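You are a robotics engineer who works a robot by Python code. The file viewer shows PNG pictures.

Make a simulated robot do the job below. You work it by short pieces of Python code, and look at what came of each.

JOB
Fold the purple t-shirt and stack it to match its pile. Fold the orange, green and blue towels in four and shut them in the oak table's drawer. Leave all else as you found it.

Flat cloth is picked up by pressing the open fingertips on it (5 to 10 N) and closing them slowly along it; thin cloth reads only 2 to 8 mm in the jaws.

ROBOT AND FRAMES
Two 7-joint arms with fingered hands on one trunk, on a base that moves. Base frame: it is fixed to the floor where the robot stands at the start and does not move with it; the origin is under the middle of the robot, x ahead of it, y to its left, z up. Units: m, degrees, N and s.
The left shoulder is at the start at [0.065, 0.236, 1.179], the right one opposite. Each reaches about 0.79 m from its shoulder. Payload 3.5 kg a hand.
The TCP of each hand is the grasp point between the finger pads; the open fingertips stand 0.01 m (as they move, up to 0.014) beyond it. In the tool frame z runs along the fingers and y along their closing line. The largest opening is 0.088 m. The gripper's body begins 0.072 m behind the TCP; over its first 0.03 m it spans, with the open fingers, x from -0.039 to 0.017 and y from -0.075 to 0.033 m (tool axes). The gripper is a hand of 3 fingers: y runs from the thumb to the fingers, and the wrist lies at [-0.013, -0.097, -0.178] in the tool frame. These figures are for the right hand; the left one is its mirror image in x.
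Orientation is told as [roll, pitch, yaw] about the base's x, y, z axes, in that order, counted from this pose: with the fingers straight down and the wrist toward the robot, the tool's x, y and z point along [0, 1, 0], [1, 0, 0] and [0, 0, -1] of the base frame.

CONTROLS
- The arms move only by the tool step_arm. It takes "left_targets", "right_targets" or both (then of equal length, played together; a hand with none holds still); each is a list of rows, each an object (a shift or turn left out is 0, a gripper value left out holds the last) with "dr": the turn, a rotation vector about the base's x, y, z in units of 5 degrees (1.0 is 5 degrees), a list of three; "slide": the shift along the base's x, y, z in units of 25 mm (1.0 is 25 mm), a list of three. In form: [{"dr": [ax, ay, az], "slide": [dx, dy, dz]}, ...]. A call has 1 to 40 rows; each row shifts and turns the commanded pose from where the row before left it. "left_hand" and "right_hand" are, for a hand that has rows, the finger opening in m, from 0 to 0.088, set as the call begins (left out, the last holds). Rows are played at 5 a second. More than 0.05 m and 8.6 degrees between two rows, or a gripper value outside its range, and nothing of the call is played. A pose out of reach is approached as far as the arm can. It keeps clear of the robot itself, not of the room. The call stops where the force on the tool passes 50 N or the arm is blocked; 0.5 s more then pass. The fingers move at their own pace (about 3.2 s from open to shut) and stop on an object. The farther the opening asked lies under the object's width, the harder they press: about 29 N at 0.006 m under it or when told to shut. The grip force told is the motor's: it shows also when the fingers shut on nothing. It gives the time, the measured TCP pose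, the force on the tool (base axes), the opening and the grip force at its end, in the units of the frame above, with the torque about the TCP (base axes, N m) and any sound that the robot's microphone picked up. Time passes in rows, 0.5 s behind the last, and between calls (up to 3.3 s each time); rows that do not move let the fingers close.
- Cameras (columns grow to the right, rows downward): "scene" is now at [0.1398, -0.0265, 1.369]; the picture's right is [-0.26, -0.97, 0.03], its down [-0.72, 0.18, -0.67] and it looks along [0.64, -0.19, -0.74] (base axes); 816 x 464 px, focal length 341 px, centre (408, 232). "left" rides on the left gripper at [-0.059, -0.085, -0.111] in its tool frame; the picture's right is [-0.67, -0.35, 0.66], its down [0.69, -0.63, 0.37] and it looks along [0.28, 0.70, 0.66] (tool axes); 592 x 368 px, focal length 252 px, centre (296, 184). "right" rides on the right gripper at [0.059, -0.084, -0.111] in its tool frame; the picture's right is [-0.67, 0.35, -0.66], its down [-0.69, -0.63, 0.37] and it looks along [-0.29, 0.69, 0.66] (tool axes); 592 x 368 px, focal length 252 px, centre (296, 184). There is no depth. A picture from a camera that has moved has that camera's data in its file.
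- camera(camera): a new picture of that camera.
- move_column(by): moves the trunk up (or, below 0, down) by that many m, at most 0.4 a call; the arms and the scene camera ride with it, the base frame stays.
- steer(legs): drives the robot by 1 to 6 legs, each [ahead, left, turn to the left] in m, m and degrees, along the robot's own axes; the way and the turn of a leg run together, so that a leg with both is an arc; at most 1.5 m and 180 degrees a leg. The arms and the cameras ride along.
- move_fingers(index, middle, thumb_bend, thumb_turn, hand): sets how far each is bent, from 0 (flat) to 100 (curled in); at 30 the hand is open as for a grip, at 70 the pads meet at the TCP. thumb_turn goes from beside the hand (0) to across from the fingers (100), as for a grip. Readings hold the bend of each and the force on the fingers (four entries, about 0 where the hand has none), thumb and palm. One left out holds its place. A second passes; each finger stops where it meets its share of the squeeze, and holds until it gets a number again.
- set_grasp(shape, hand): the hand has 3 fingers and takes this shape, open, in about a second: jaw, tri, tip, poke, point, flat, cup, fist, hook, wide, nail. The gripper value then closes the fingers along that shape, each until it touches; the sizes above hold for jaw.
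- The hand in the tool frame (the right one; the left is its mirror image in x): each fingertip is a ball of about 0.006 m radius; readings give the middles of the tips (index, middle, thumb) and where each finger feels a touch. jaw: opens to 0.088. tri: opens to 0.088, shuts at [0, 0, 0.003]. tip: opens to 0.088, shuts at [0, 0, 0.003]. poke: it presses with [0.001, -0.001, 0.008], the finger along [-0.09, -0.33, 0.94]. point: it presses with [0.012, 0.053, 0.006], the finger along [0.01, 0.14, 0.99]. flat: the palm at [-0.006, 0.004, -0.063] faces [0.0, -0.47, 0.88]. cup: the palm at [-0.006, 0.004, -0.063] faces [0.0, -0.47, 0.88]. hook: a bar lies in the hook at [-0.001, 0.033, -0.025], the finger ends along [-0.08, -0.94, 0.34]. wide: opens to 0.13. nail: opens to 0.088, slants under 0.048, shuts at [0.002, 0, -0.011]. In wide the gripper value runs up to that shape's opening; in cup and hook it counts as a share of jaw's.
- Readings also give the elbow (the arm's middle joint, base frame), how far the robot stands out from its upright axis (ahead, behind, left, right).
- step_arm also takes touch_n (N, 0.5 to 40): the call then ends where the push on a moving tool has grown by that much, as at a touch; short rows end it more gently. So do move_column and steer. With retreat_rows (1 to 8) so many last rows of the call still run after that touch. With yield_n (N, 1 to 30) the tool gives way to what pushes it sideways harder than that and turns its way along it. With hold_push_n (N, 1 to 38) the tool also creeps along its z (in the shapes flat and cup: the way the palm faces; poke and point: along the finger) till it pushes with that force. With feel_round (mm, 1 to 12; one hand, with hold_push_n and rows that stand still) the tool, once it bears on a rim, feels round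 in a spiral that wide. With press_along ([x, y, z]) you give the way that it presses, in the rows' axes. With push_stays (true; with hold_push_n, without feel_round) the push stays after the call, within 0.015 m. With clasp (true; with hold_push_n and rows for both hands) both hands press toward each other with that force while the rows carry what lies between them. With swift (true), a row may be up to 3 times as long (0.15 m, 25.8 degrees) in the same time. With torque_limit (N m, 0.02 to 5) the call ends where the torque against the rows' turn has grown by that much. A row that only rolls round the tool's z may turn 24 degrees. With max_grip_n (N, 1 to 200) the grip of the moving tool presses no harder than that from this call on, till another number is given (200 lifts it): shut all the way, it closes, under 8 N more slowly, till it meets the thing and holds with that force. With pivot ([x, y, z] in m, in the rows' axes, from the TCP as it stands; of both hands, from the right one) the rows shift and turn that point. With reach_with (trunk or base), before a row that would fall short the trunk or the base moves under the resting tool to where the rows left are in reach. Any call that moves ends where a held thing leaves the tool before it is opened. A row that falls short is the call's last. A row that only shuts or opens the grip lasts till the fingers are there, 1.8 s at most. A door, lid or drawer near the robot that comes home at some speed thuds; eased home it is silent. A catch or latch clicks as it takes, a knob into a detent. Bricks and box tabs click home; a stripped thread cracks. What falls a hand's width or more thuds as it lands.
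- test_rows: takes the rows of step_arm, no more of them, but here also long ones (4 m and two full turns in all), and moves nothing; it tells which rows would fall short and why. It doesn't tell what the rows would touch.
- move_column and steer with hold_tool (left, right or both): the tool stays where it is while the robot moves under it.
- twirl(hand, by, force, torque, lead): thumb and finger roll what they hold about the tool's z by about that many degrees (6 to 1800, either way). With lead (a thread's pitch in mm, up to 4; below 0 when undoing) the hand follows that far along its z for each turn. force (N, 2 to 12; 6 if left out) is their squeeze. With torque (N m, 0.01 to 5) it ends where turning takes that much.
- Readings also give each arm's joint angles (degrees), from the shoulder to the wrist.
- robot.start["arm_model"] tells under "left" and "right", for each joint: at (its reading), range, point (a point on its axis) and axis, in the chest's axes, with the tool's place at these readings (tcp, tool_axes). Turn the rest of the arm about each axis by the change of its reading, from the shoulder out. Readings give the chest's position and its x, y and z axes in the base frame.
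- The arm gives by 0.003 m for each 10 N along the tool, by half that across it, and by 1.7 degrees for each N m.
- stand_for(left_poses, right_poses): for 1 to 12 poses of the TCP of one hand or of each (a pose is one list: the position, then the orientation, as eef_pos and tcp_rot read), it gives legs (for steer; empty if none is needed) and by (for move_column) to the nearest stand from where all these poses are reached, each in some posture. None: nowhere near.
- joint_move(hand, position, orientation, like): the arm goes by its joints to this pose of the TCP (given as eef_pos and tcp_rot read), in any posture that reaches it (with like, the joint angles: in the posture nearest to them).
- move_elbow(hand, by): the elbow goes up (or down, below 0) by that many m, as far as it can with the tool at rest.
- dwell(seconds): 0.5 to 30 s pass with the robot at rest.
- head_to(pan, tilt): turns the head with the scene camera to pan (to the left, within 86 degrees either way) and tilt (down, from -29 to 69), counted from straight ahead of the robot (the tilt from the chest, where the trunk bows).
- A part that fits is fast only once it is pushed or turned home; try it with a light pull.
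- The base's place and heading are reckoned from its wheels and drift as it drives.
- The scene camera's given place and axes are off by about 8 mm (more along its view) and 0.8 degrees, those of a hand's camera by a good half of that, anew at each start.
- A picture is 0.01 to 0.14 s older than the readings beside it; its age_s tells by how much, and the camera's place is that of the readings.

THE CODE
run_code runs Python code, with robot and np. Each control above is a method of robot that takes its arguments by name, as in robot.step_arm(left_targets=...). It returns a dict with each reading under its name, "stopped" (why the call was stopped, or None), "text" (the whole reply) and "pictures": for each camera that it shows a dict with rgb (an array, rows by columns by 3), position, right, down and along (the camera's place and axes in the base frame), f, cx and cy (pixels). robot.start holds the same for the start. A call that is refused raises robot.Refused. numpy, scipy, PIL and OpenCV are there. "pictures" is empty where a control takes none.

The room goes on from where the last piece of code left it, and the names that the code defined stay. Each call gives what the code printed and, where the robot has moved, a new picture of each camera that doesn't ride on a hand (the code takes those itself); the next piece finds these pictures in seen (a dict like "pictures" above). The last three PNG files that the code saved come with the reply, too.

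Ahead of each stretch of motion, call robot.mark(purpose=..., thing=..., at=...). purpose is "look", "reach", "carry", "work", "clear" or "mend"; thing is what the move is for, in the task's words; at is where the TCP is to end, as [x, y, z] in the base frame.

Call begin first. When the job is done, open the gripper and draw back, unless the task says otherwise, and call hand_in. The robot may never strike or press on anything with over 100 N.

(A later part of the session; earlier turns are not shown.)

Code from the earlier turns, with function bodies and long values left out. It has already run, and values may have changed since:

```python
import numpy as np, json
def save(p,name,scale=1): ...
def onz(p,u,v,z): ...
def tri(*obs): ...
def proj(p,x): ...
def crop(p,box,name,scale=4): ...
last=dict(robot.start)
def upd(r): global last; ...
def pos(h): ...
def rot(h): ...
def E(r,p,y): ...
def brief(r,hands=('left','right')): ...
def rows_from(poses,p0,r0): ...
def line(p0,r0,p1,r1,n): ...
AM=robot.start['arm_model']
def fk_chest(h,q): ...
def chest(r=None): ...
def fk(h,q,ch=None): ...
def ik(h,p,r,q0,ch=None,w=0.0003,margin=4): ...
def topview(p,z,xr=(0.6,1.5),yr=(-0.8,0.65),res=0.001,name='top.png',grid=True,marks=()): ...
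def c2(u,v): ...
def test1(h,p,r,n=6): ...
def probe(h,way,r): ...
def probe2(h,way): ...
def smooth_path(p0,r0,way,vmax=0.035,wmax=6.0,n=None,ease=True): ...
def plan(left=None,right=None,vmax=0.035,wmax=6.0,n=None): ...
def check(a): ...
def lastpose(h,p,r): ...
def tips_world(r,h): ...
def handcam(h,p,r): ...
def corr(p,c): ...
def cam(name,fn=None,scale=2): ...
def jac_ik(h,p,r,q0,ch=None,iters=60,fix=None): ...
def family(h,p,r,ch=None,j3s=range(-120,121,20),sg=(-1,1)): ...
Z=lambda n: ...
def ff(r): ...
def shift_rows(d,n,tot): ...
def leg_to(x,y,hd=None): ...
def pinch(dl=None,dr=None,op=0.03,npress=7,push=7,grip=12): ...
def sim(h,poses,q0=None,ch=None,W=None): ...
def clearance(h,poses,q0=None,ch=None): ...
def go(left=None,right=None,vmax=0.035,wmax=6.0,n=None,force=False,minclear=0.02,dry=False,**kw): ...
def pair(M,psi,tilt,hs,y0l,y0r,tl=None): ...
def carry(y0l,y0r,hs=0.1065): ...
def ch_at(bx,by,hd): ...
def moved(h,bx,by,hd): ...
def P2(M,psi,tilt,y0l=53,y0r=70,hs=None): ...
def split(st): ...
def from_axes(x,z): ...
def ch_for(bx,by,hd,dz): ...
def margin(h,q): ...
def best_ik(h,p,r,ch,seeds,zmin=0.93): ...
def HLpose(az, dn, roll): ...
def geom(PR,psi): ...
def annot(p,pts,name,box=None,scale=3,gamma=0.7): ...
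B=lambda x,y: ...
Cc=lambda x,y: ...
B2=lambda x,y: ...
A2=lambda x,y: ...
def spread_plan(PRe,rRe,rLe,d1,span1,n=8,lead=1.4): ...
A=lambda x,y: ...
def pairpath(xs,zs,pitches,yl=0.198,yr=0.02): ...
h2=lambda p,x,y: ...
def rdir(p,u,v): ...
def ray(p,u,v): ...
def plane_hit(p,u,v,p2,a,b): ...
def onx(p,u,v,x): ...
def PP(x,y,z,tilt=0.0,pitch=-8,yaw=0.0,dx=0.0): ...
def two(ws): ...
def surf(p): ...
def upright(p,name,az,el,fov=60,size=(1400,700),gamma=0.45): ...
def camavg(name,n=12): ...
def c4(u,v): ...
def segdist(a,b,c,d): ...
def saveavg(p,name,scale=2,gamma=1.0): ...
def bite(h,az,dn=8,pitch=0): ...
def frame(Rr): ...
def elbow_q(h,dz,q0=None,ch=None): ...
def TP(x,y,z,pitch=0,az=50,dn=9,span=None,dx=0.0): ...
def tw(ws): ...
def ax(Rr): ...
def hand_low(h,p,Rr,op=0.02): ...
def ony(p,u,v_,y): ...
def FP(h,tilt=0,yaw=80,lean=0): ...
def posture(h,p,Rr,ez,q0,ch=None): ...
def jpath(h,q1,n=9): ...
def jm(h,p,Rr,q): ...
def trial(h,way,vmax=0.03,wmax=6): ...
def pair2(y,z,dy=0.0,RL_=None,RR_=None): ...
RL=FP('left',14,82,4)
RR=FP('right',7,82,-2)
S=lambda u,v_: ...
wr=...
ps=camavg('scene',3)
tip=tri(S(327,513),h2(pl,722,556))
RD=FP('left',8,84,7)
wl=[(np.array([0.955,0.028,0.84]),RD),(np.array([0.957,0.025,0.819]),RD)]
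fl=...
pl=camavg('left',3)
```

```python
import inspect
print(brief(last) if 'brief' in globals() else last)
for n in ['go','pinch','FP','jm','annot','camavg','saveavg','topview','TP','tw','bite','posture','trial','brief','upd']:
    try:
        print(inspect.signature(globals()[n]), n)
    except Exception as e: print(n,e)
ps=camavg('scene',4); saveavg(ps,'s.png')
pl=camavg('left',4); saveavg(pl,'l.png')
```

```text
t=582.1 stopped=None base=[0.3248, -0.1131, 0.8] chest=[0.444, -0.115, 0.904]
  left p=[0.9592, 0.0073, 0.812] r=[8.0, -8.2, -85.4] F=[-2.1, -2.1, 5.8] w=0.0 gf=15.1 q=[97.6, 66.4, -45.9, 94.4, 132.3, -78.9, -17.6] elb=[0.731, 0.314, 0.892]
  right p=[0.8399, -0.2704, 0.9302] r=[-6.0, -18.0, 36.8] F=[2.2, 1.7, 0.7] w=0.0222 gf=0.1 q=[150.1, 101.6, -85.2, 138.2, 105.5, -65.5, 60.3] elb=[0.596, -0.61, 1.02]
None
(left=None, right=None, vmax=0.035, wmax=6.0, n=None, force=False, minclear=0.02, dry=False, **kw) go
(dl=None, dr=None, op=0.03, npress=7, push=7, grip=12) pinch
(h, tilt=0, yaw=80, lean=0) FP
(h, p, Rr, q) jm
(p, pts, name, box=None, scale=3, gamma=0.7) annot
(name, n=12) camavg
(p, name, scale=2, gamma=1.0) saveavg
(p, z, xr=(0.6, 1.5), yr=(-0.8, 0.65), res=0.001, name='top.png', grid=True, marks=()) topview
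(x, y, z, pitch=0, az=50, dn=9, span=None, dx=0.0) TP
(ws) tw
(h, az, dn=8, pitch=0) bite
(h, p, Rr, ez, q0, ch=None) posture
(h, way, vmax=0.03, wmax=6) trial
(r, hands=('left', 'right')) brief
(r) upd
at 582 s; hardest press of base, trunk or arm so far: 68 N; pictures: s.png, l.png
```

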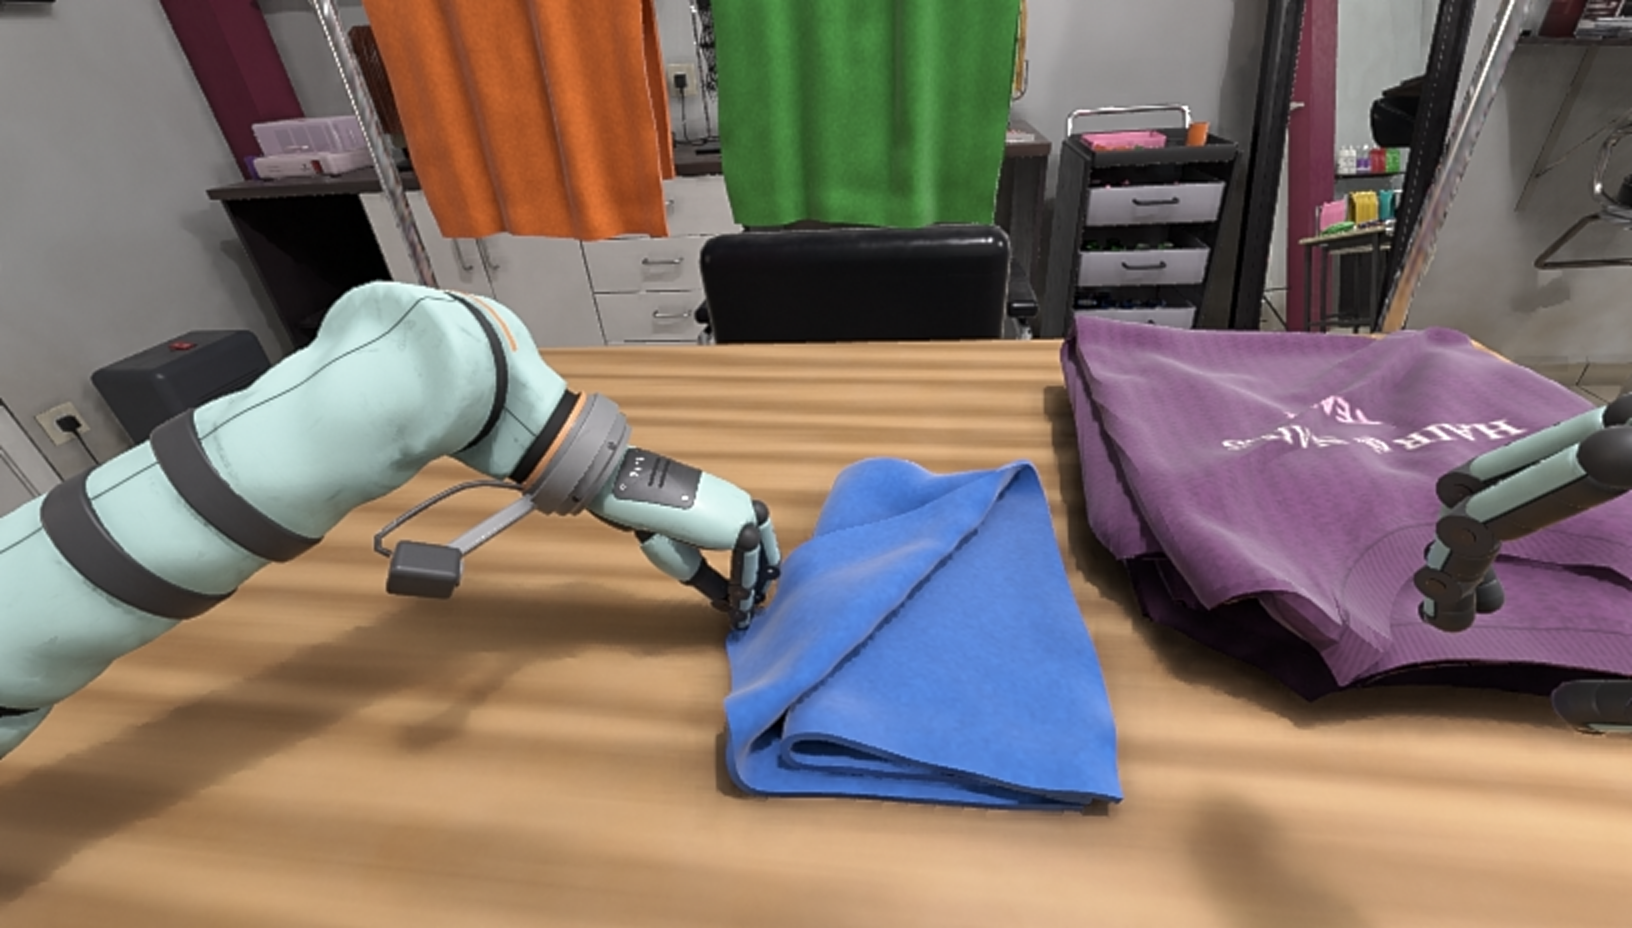

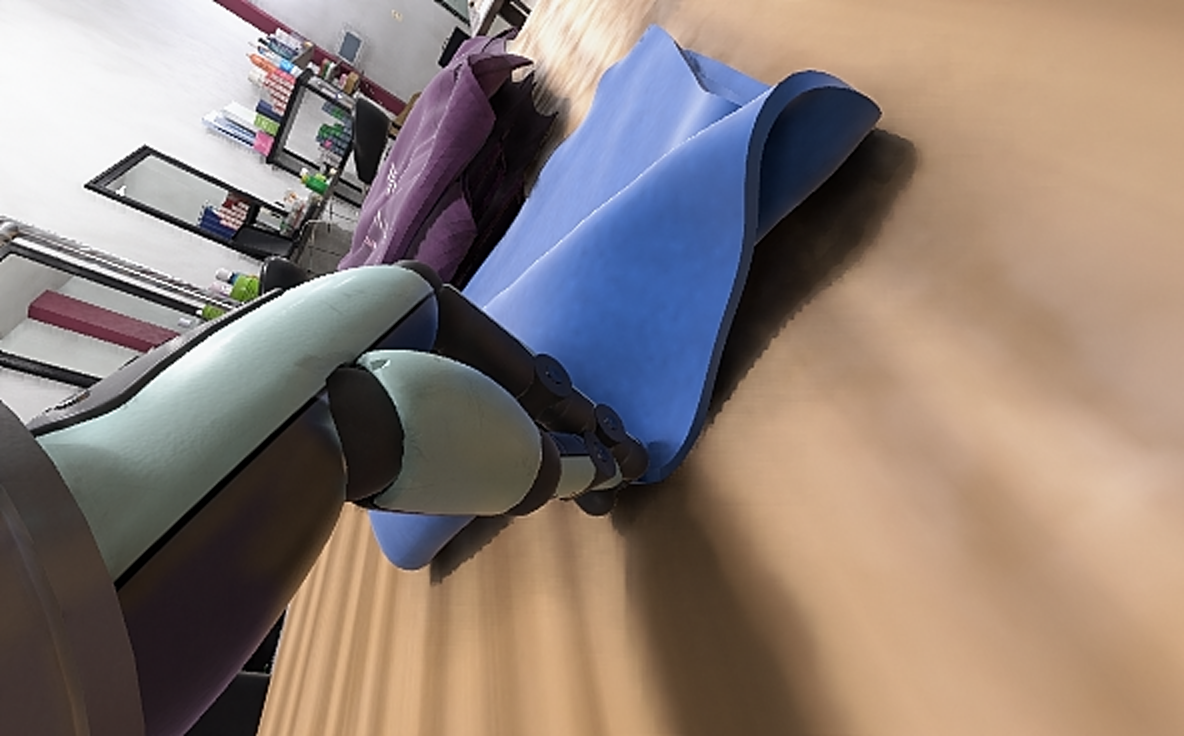

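```python
robot.mark(purpose='mend',thing='blue towel',at=[0.874,-0.152,0.845])
r=go(left=[(np.array([0.953,0.005,0.85]),RD)],vmax=0.012,force=True)
ps=camavg('scene',4); saveavg(ps,'s.png')
pl=camavg('left',4); saveavg(pl,'l.png')
```

```text
t=584.4 stopped=None base=[0.3248, -0.113, 0.8] chest=[0.4446, -0.1147, 0.9039]
  left p=[0.9537, 0.0053, 0.8472] r=[7.8, -7.5, -84.9] F=[-1.3, 0.9, 1.8] w=0.0 gf=2.5 q=[102.6, 67.0, -46.1, 94.1, 135.0, -82.7, -12.9] elb=[0.734, 0.31, 0.912]
at 585 s; hardest press of base, trunk or arm so far: 68 N; pictures: scene, s.png, l.png
```

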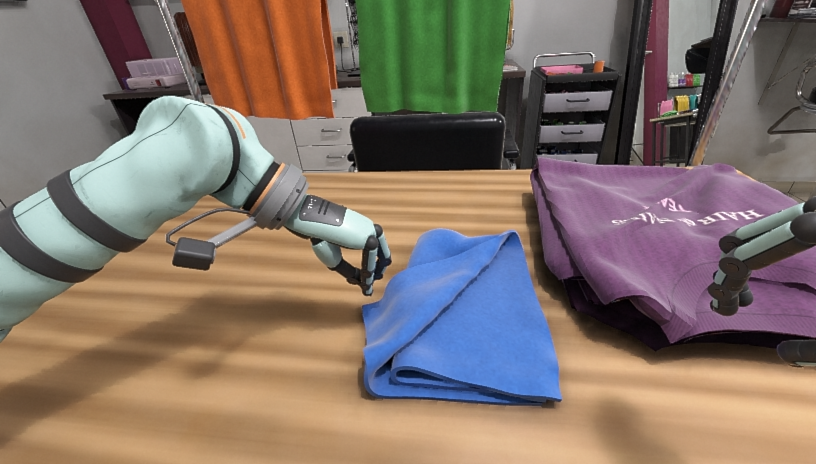

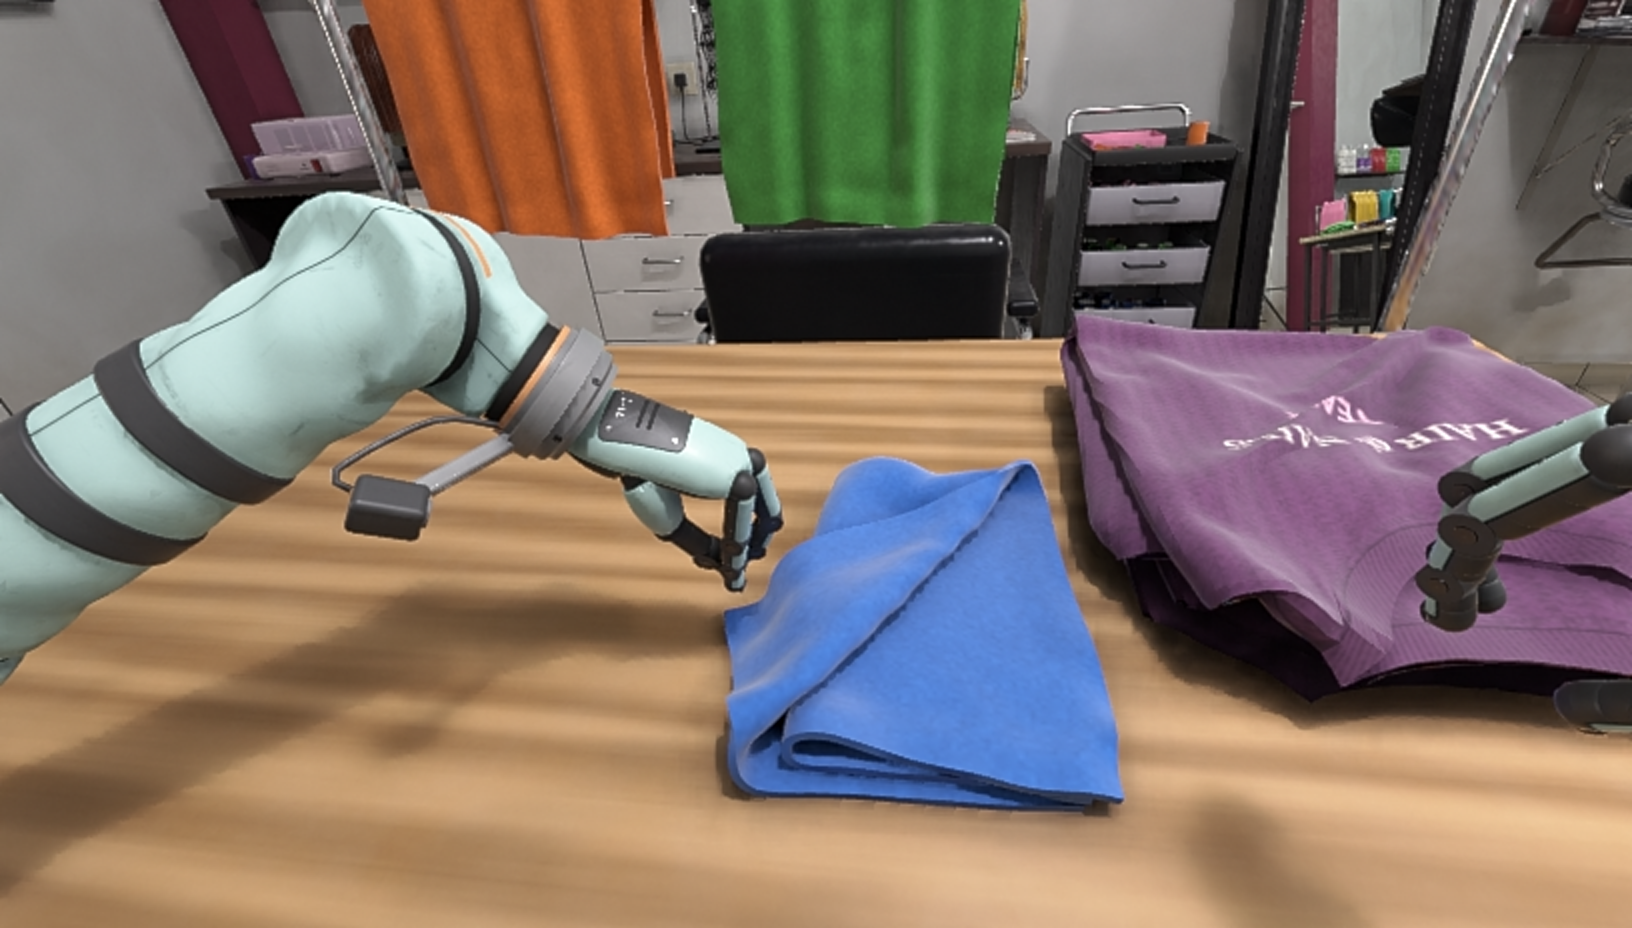

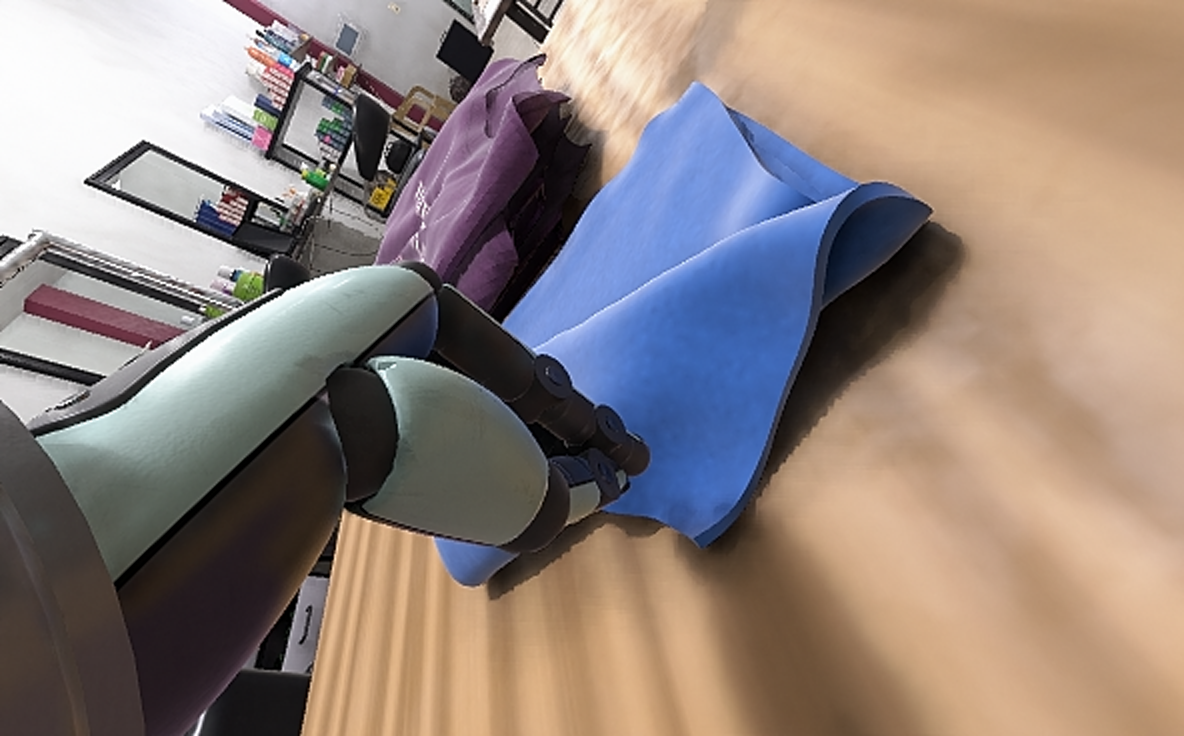

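```python
annot(ps,[],'a.png',box=(330,210,590,420),scale=5,gamma=0.9)
annot(pl,[],'b.png',box=(200,20,500,310),scale=4,gamma=0.8)
pr=camavg('right',4); saveavg(pr,'r.png')
print(last['left_fingertips'])
```

```text
[[-0.0059, 0.0005, 0.003], [0.01, -0.0005, 0.0031], [0.0019, -0.0004, 0.0004]]
at 585 s; hardest press of base, trunk or arm so far: 68 N; pictures: a.png, b.png, r.png
```

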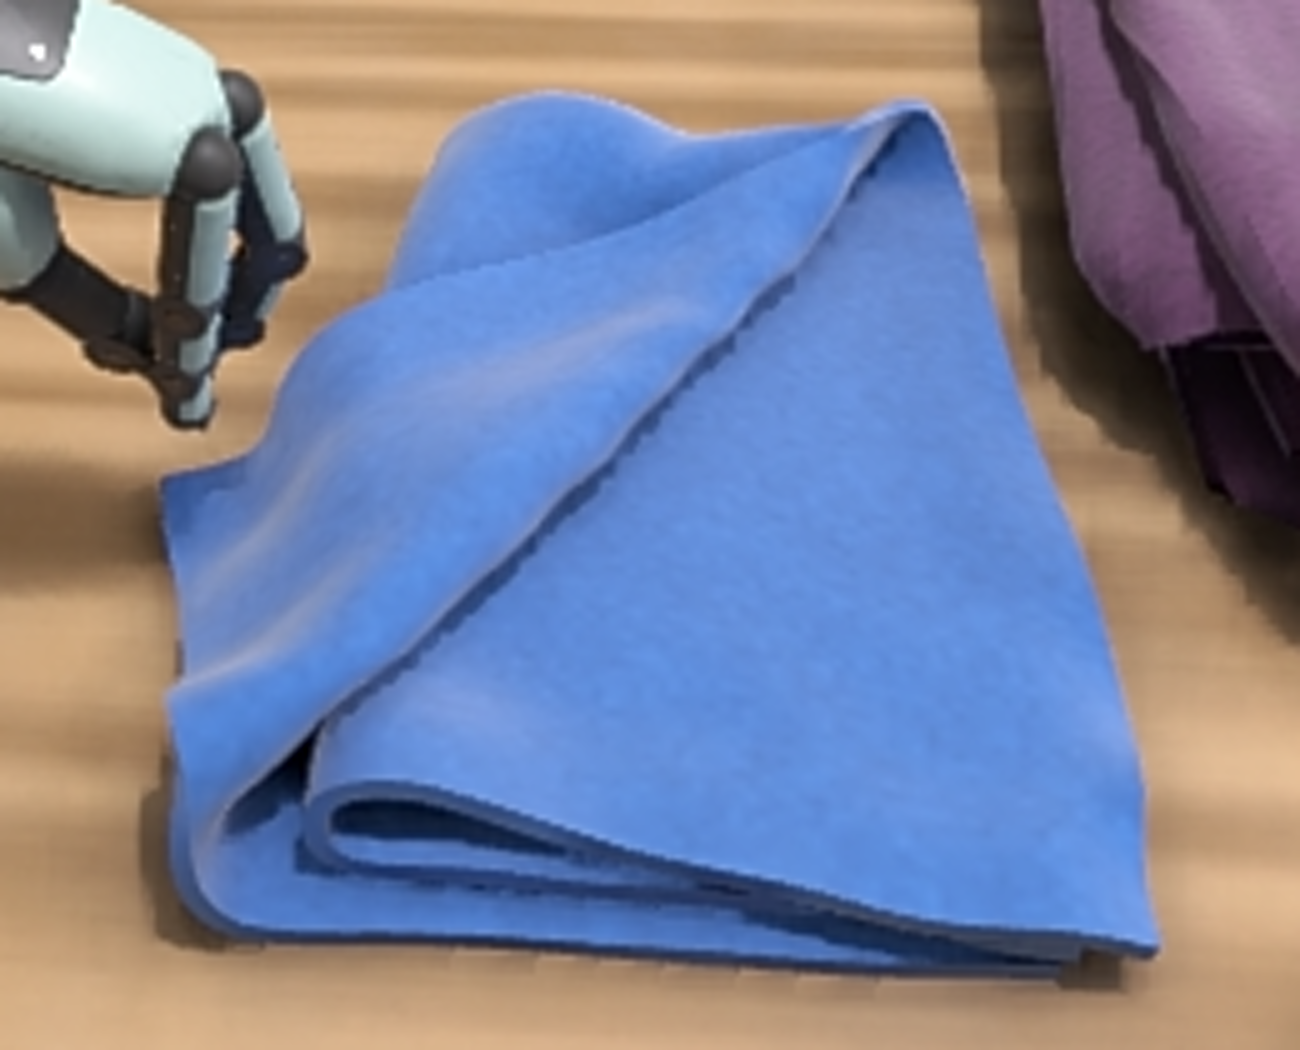

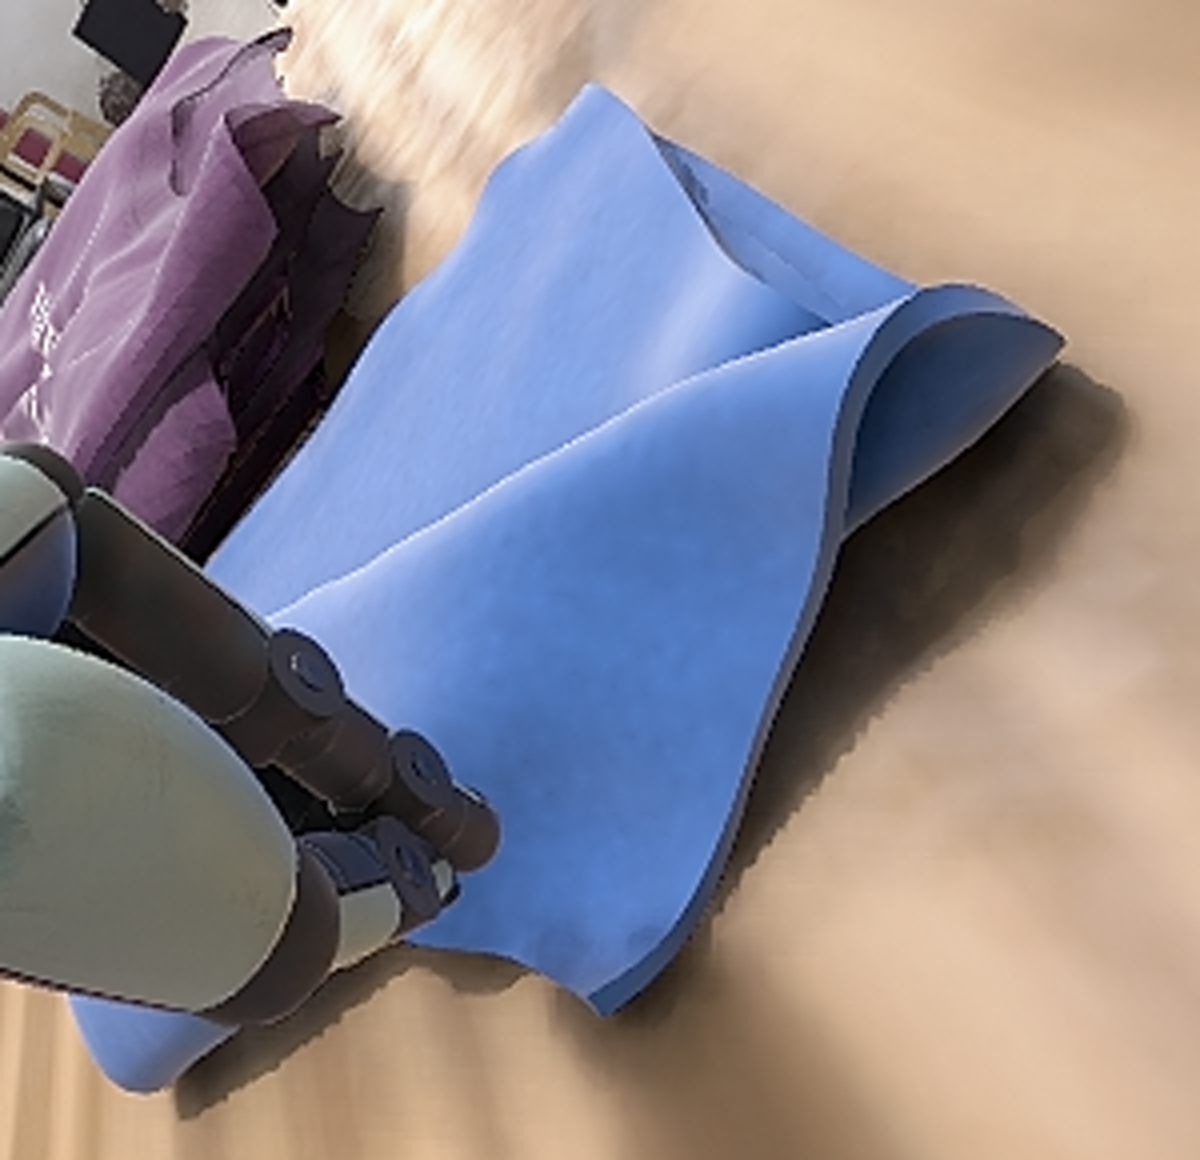

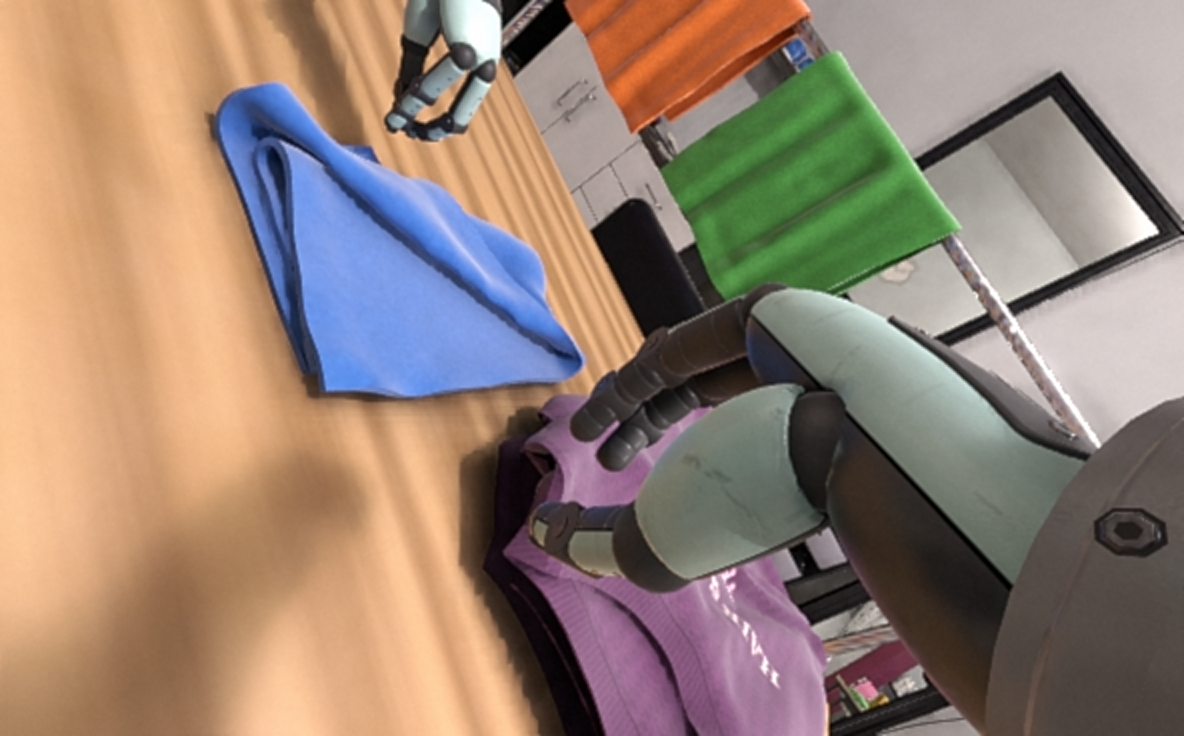

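```python
A=lambda x,y:(ps,330+x/5,210+y/5)
B=lambda x,y:(pl,200+x/4,20+y/4)
print('tip',tri(A(162,484),B(600,1005)), tri(A(162,484),B(600,1005),h2(pr,371,147)), onz(*B(606,1015),0.803))
# hem edge: intersect left-camera rays with the scene-camera edge curve
sc=np.array([(162,484),(172,540),(180,610),(185,670),(168,695),(172,760),(174,830),(185,890),(225,935)],float)
from scipy.interpolate import interp1d
S=interp1d(np.arange(len(sc)),sc,axis=0)(np.linspace(0,len(sc)-1,300))
for b in [(660,945),(715,850),(760,730),(800,630),(828,520),(835,420),(880,320),(950,285),(1020,305),(1065,340)]:
    best=min((max(tri(A(*s),B(*b))[1]),i) for i,s in enumerate(S));print(b,tri(A(*S[best[1]]),B(*b)),S[best[1]].round())
print('spine base',[onz(*B(*b),0.81).round(3) for b in [(1060,350),(960,455),(850,540),(230,1030),(160,1090)]])
print('side edge',[onz(*B(*b),0.812).round(3) for b in [(540,970),(480,950),(410,945)]])
print('near right corners',tri(A(1157,948),B(592,85)),onz(*A(1062,975),0.803))
```

```text
tip (array([0.9609, 0.0178, 0.8067]), [0.0001, 0.0001]) (array([0.9606, 0.0179, 0.8086]), [0.0012, 0.0011, 0.002]) [0.96287665 0.01769727 0.803     ]
(660, 945) (array([0.949 , 0.0131, 0.802 ]), [0.0, 0.0]) [171. 536.]
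(715, 850) (array([0.9321, 0.0071, 0.8041]), [0.0001, 0.0001]) [177. 586.]
(760, 730) (array([9.135e-01, 4.000e-04, 8.109e-01]), [0.0, 0.0]) [182. 633.]
(800, 630) (array([ 0.899 , -0.0044,  0.8163]), [0.0, 0.0]) [184. 672.]
(828, 520) (array([ 0.8851, -0.0065,  0.827 ]), [0.0, 0.0]) [170. 693.]
(835, 420) (array([ 0.8755, -0.01  ,  0.8358]), [0.0, 0.0]) [169. 705.]
(880, 320) (array([ 0.8639, -0.0139,  0.8389]), [0.0, 0.0]) [171. 748.]
(950, 285) (array([ 0.8557, -0.0156,  0.8332]), [0.0, 0.0]) [173. 809.]
(1020, 305) (array([ 0.8513, -0.0166,  0.821 ]), [0.0, 0.0]) [182. 875.]
(1065, 340) (array([ 0.8498, -0.0219,  0.8051]), [0.001, 0.001]) [224. 934.]
spine base [array([ 0.851, -0.016,  0.81 ]), array([ 0.869, -0.014,  0.81 ]), array([ 0.887, -0.016,  0.81 ]), array([ 1.059, -0.031,  0.81 ]), array([ 1.092, -0.033,  0.81 ])]
side edge [array([0.966, 0.01 , 0.812]), array([ 0.977, -0.001,  0.812]), array([ 0.993, -0.012,  0.812])]
near right corners (array([ 0.8579, -0.1826,  0.8129]), [0.0009, 0.0009]) [ 0.85884208 -0.16904829  0.803     ]
at 585 s; hardest press of base, trunk or arm so far: 68 N; pictures: none, as the robot has not moved
```

```python
RD2=FP('left',6,6,0)
hov=np.array([0.950,-0.004,0.835])
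go(left=[(np.array([0.952,0.004,0.862]),FP('left',7,45,3)),(hov,RD2)],dry=True,wmax=7)
way=[(np.array([0.952,0.004,0.862]),FP('left',7,45,3)),(hov,RD2),(hov-[0,0,0.022],RD2)]
fl2=[(np.array([0.945,-0.012,0.862]),FP('left',6,12)),(np.array([0.925,-0.06,0.905]),FP('left',6,30)),(np.array([0.897,-0.118,0.89]),FP('left',6,50)),(np.array([0.880,-0.148,0.848]),FP('left',6,63,5))]
print(trial('left',way+fl2))
pz=smooth_path(pos('left'),rot('left'),way+fl2)
m,who,o=clearance('left',pz);print(m,who)
for i in range(0,len(o),3): print(pz[i][0].round(3),o[i][0].round(0),o[i][1].round(3),round(o[i][3],4))
```

```text
clear left 0.049 (0, np.float64(0.0)) end q [122.  67. -71. 115.  94. -97. 102.] elbow [0.744 0.289 0.973] maxerr 0.0002
rows 14 ok True
every row is in reach
0.048402793288009616 (0, np.float64(0.0))
[0.954 0.005 0.85 ] [103.  67. -47.  95. 132. -81.  -9.] [0.736 0.313 0.912] 0.0
[0.953 0.005 0.857] [105.  70. -49. 101. 123. -75.   5.] [0.728 0.322 0.925] 0.0
[0.952 0.005 0.861] [109.  73. -53. 107. 112. -73.  26.] [0.722 0.326 0.94 ] 0.0
[0.952 0.003 0.861] [114.  73. -59. 112. 101. -77.  53.] [0.723 0.321 0.955] 0.0
[ 0.951 -0.001  0.853] [120.  69. -66. 115.  95. -90.  86.] [0.735 0.301 0.972] 0.0
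[ 0.95  -0.004  0.826] [121.  67. -71. 116.  93. -96. 102.] [0.745 0.29  0.969] 0.0
[ 0.939 -0.025  0.883] [126.  66. -66. 112. 102. -94.  87.] [0.743 0.283 0.99 ] 0.0
[ 0.919 -0.072  0.904] [126.  61. -62. 109. 107. -91.  72.] [0.757 0.259 0.992] 0.0
[ 0.899 -0.114  0.892] [124.  55. -60. 108. 108. -88.  60.] [0.772 0.235 0.979] 0.0
[ 0.884 -0.142  0.861] [117.  52. -57. 111. 103. -81.  50.] [0.782 0.229 0.944] 0.0
at 585 s; hardest press of base, trunk or arm so far: 68 N; pictures: scene
```

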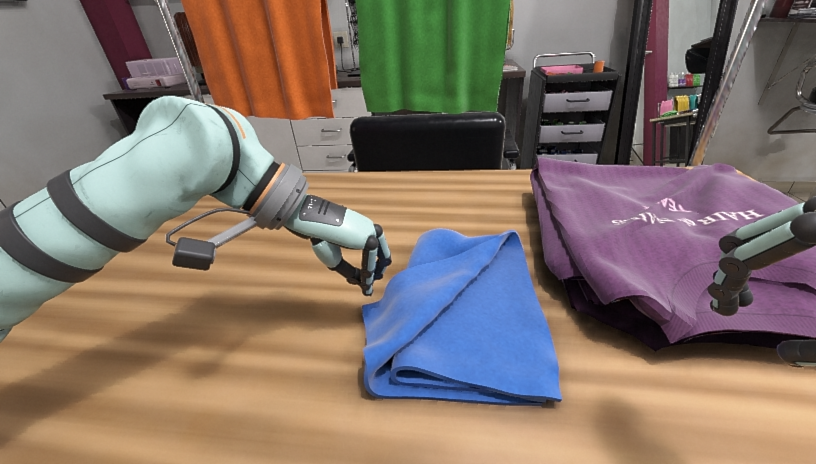

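```python
RD2=FP('left',3,6,0)
print(AM['left']['range'])
robot.mark(purpose='mend',thing='blue towel',at=[0.950,-0.004,0.812])
hov=np.array([0.950,-0.004,0.838])
r=go(left=[(np.array([0.952,0.006,0.862]),FP('left',6,45,3)),(hov,RD2)],wmax=7,left_hand=0.038)
print(tips_world(r,'left').round(4))
ps=camavg('scene',4); pl=camavg('left',4)
T=tips_world(r,'left');T0=T.copy();T0[:,2]=0.808
annot(ps,list(T0),'a.png',box=(300,190,590,420),scale=4,gamma=0.9)
annot(pl,list(T0),'b.png',scale=2,gamma=0.8)
```

```text
[[-66.0, 170.0], [-23.0, 147.0], [-147.0, 147.0], [2.0, 144.0], [-164.0, 164.0], [-164.0, 164.0], [-172.0, 172.0]]
t=587.7 stopped=None base=[0.3248, -0.113, 0.8] chest=[0.4445, -0.1151, 0.9039]
  left p=[0.9506, -0.0045, 0.839] r=[0.7, -2.8, -6.1] F=[0.8, 0.7, 1.3] w=0.0381 gf=0.1 q=[123.2, 66.5, -70.5, 113.0, 99.2, -97.7, 99.5] elb=[0.741, 0.284, 0.98]
[[ 0.9749 -0.0124  0.8368]
 [ 0.9766  0.0027  0.8371]
 [ 0.9254 -0.0022  0.8354]]
at 588 s; hardest press of base, trunk or arm so far: 68 N; pictures: scene, a.png, b.png
```

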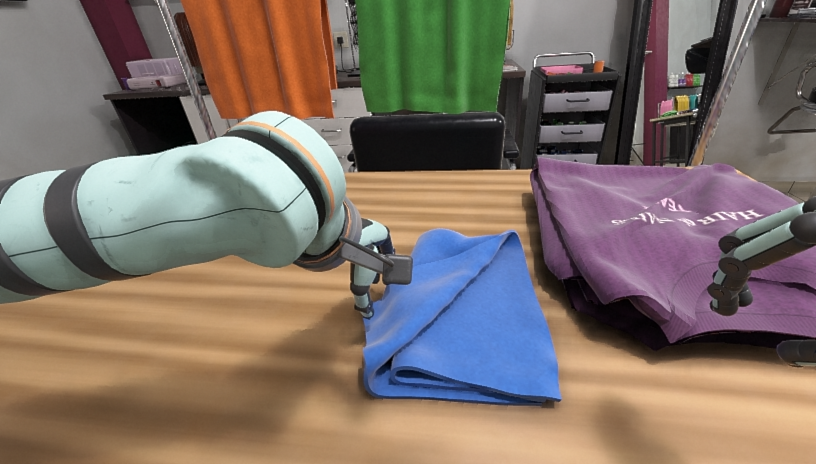

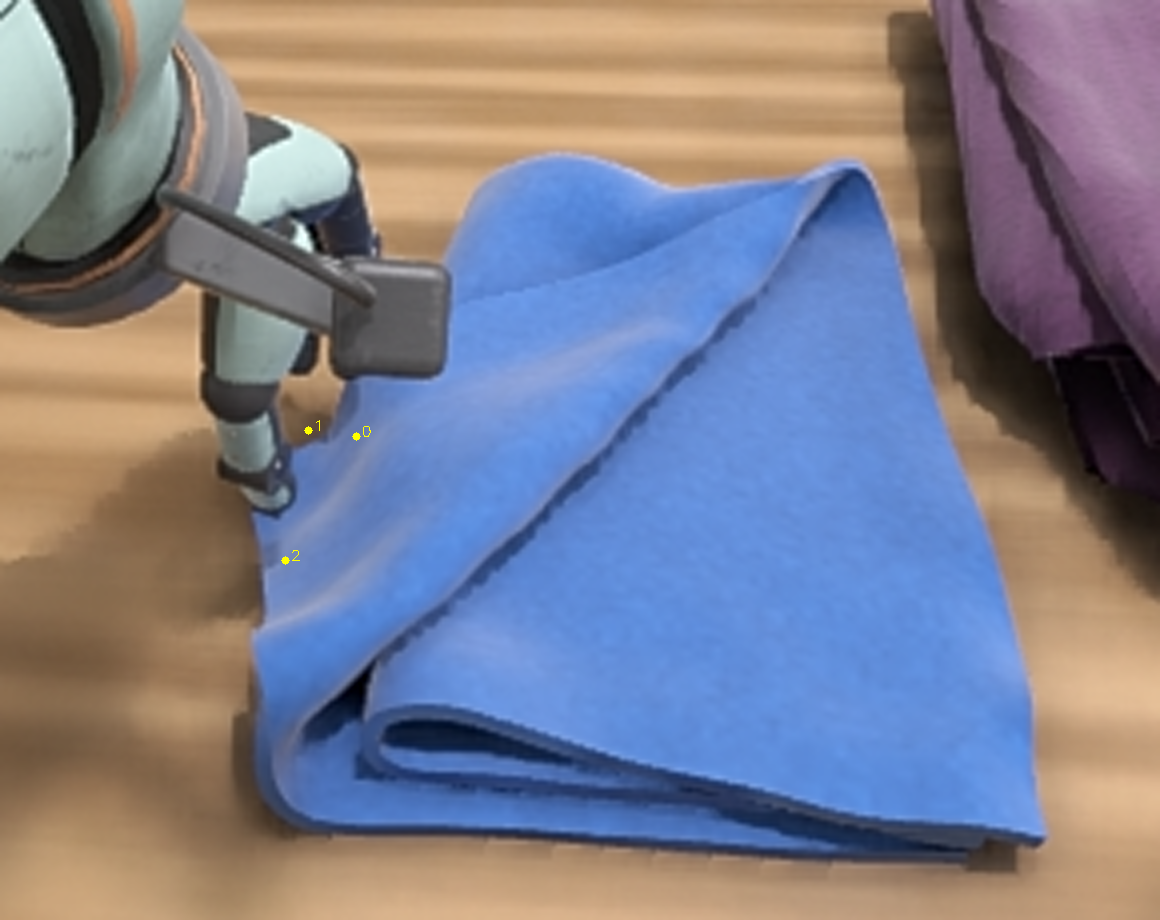

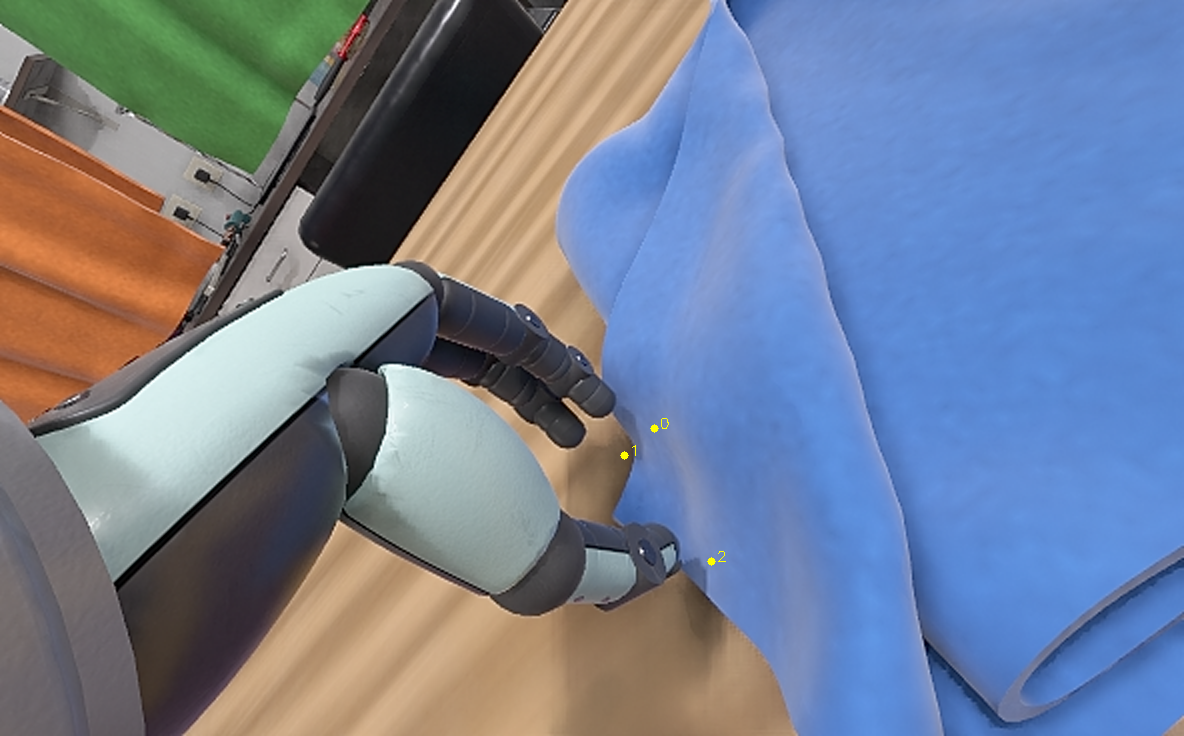

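```python
r=go(left=[(np.array([0.948,-0.007,0.817]),RD2)],vmax=0.012)
r=pinch(dl=np.zeros(3),op=0.038,npress=6,push=7,grip=14)
ps=camavg('scene',4); pl=camavg('left',4)
annot(ps,[],'a.png',box=(300,190,590,420),scale=4,gamma=0.9)
annot(pl,[],'b.png',box=(180,100,460,368),scale=4,gamma=0.8)
```

```text
t=588.8 stopped=None base=[0.3248, -0.113, 0.8] chest=[0.4445, -0.1149, 0.9039]
  left p=[0.9471, -0.0068, 0.8161] r=[0.3, -2.9, -6.1] F=[0.6, -0.3, 1.9] w=0.0381 gf=0.0 q=[120.5, 66.3, -71.2, 115.2, 95.6, -96.0, 101.3] elb=[0.743, 0.286, 0.969]
t=590.5 stopped=None base=[0.3248, -0.113, 0.8] chest=[0.4438, -0.115, 0.9041]
  left p=[0.9473, -0.0073, 0.8131] r=[0.3, -2.8, -6.1] F=[-1.5, 0.8, 6.7] w=0.037 gf=0.1 q=[120.0, 66.1, -71.2, 115.0, 95.1, -95.7, 101.2] elb=[0.743, 0.286, 0.967]
t=594.5 stopped=None base=[0.3248, -0.113, 0.8] chest=[0.4439, -0.1152, 0.904]
  left p=[0.9472, -0.0072, 0.8134] r=[0.3, -2.9, -6.1] F=[-1.1, 1.1, 6.6] w=0.0 gf=14.2 q=[120.0, 66.2, -71.2, 115.2, 95.0, -95.7, 101.3] elb=[0.743, 0.287, 0.967]
   tips left [[-0.0043, -0.0008, 0.0022], [0.0084, 0.003, 0.0054], [-0.0007, -0.0069, 0.0026]]
at 595 s; hardest press of base, trunk or arm so far: 68 N; pictures: scene, a.png, b.png
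```

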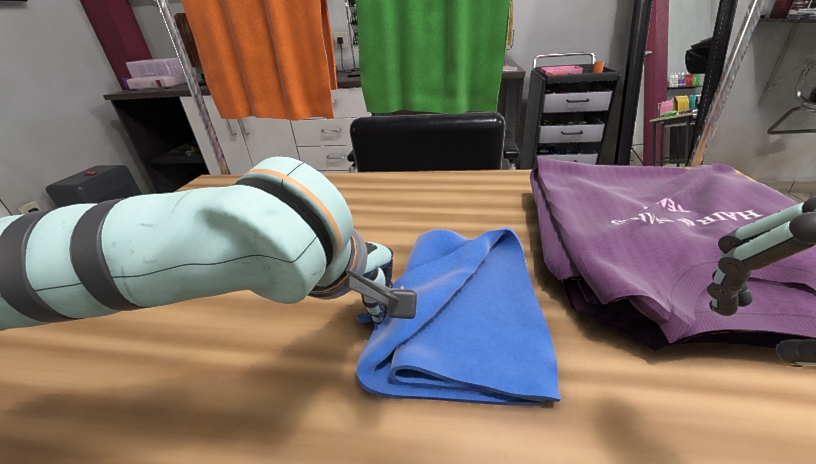

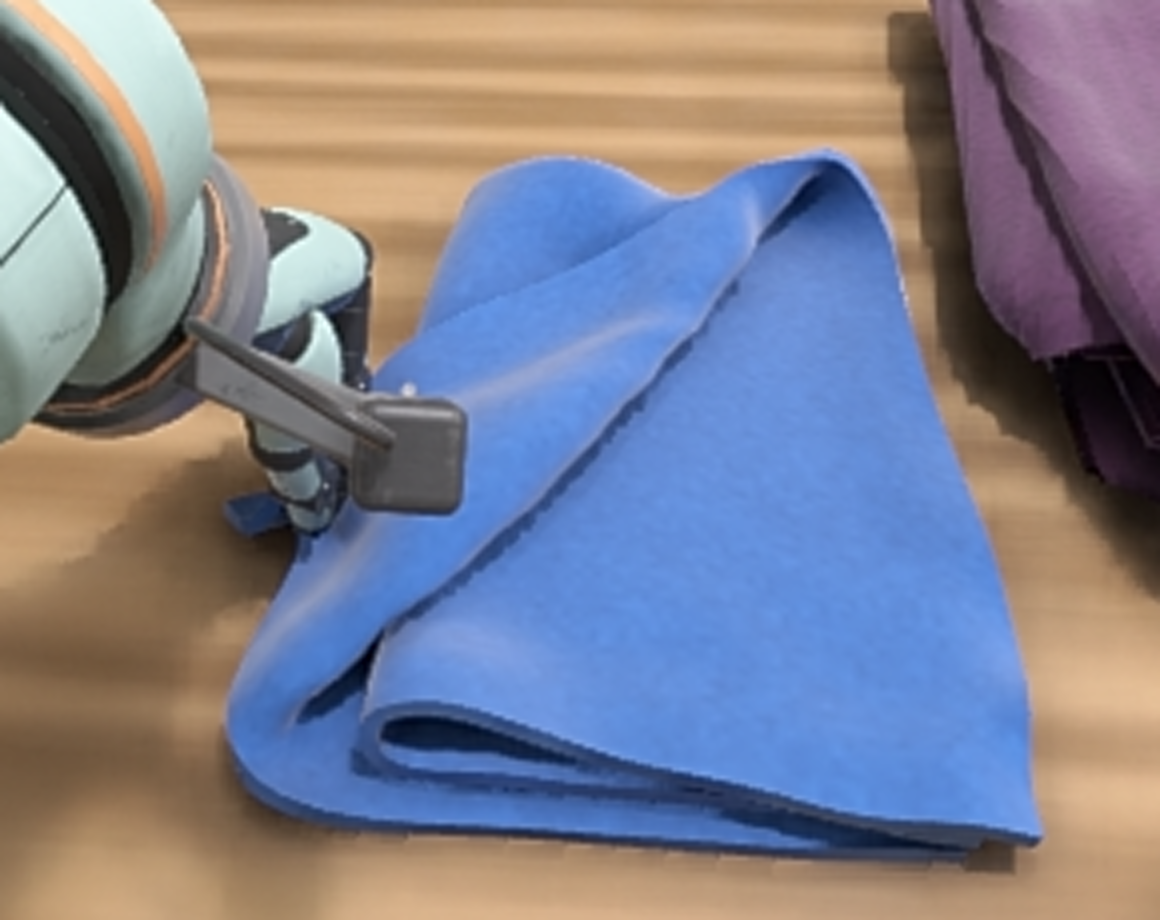

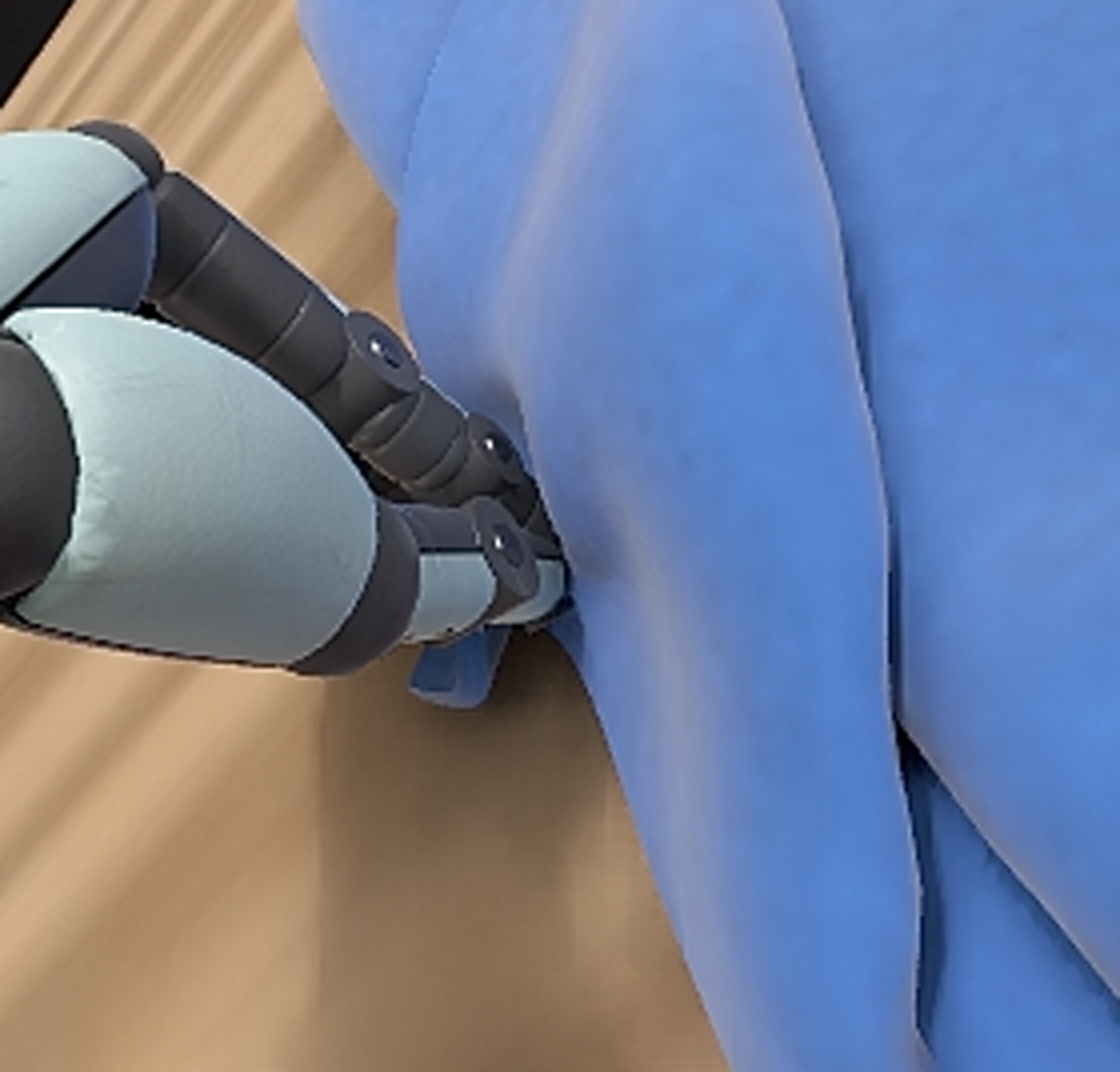

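```python
robot.mark(purpose='mend',thing='blue towel',at=[0.88,-0.148,0.848])
r=go(left=[(np.array([0.947,-0.005,0.835]),RD2),(np.array([0.944,-0.012,0.862]),FP('left',5,12))],vmax=0.012)
print(r['left_fingertips'])
ps=camavg('scene',4); pl=camavg('left',4)
annot(ps,[],'a.png',box=(300,190,590,420),scale=4,gamma=0.9)
annot(pl,[],'b.png',box=(180,100,460,368),scale=4,gamma=0.8)
```

```text
t=596.1 stopped=None base=[0.3248, -0.113, 0.8] chest=[0.4444, -0.1149, 0.9039]
  left p=[0.944, -0.0115, 0.8595] r=[1.1, -4.9, -11.8] F=[-1.3, 0.0, 0.7] w=0.0 gf=13.6 q=[123.5, 67.5, -67.6, 114.2, 99.7, -95.9, 93.7] elb=[0.737, 0.288, 0.984]
[[-0.0043, -0.0008, 0.0022], [0.0084, 0.003, 0.0054], [-0.0007, -0.0069, 0.0026]]
at 596 s; hardest press of base, trunk or arm so far: 68 N; pictures: scene, a.png, b.png
```

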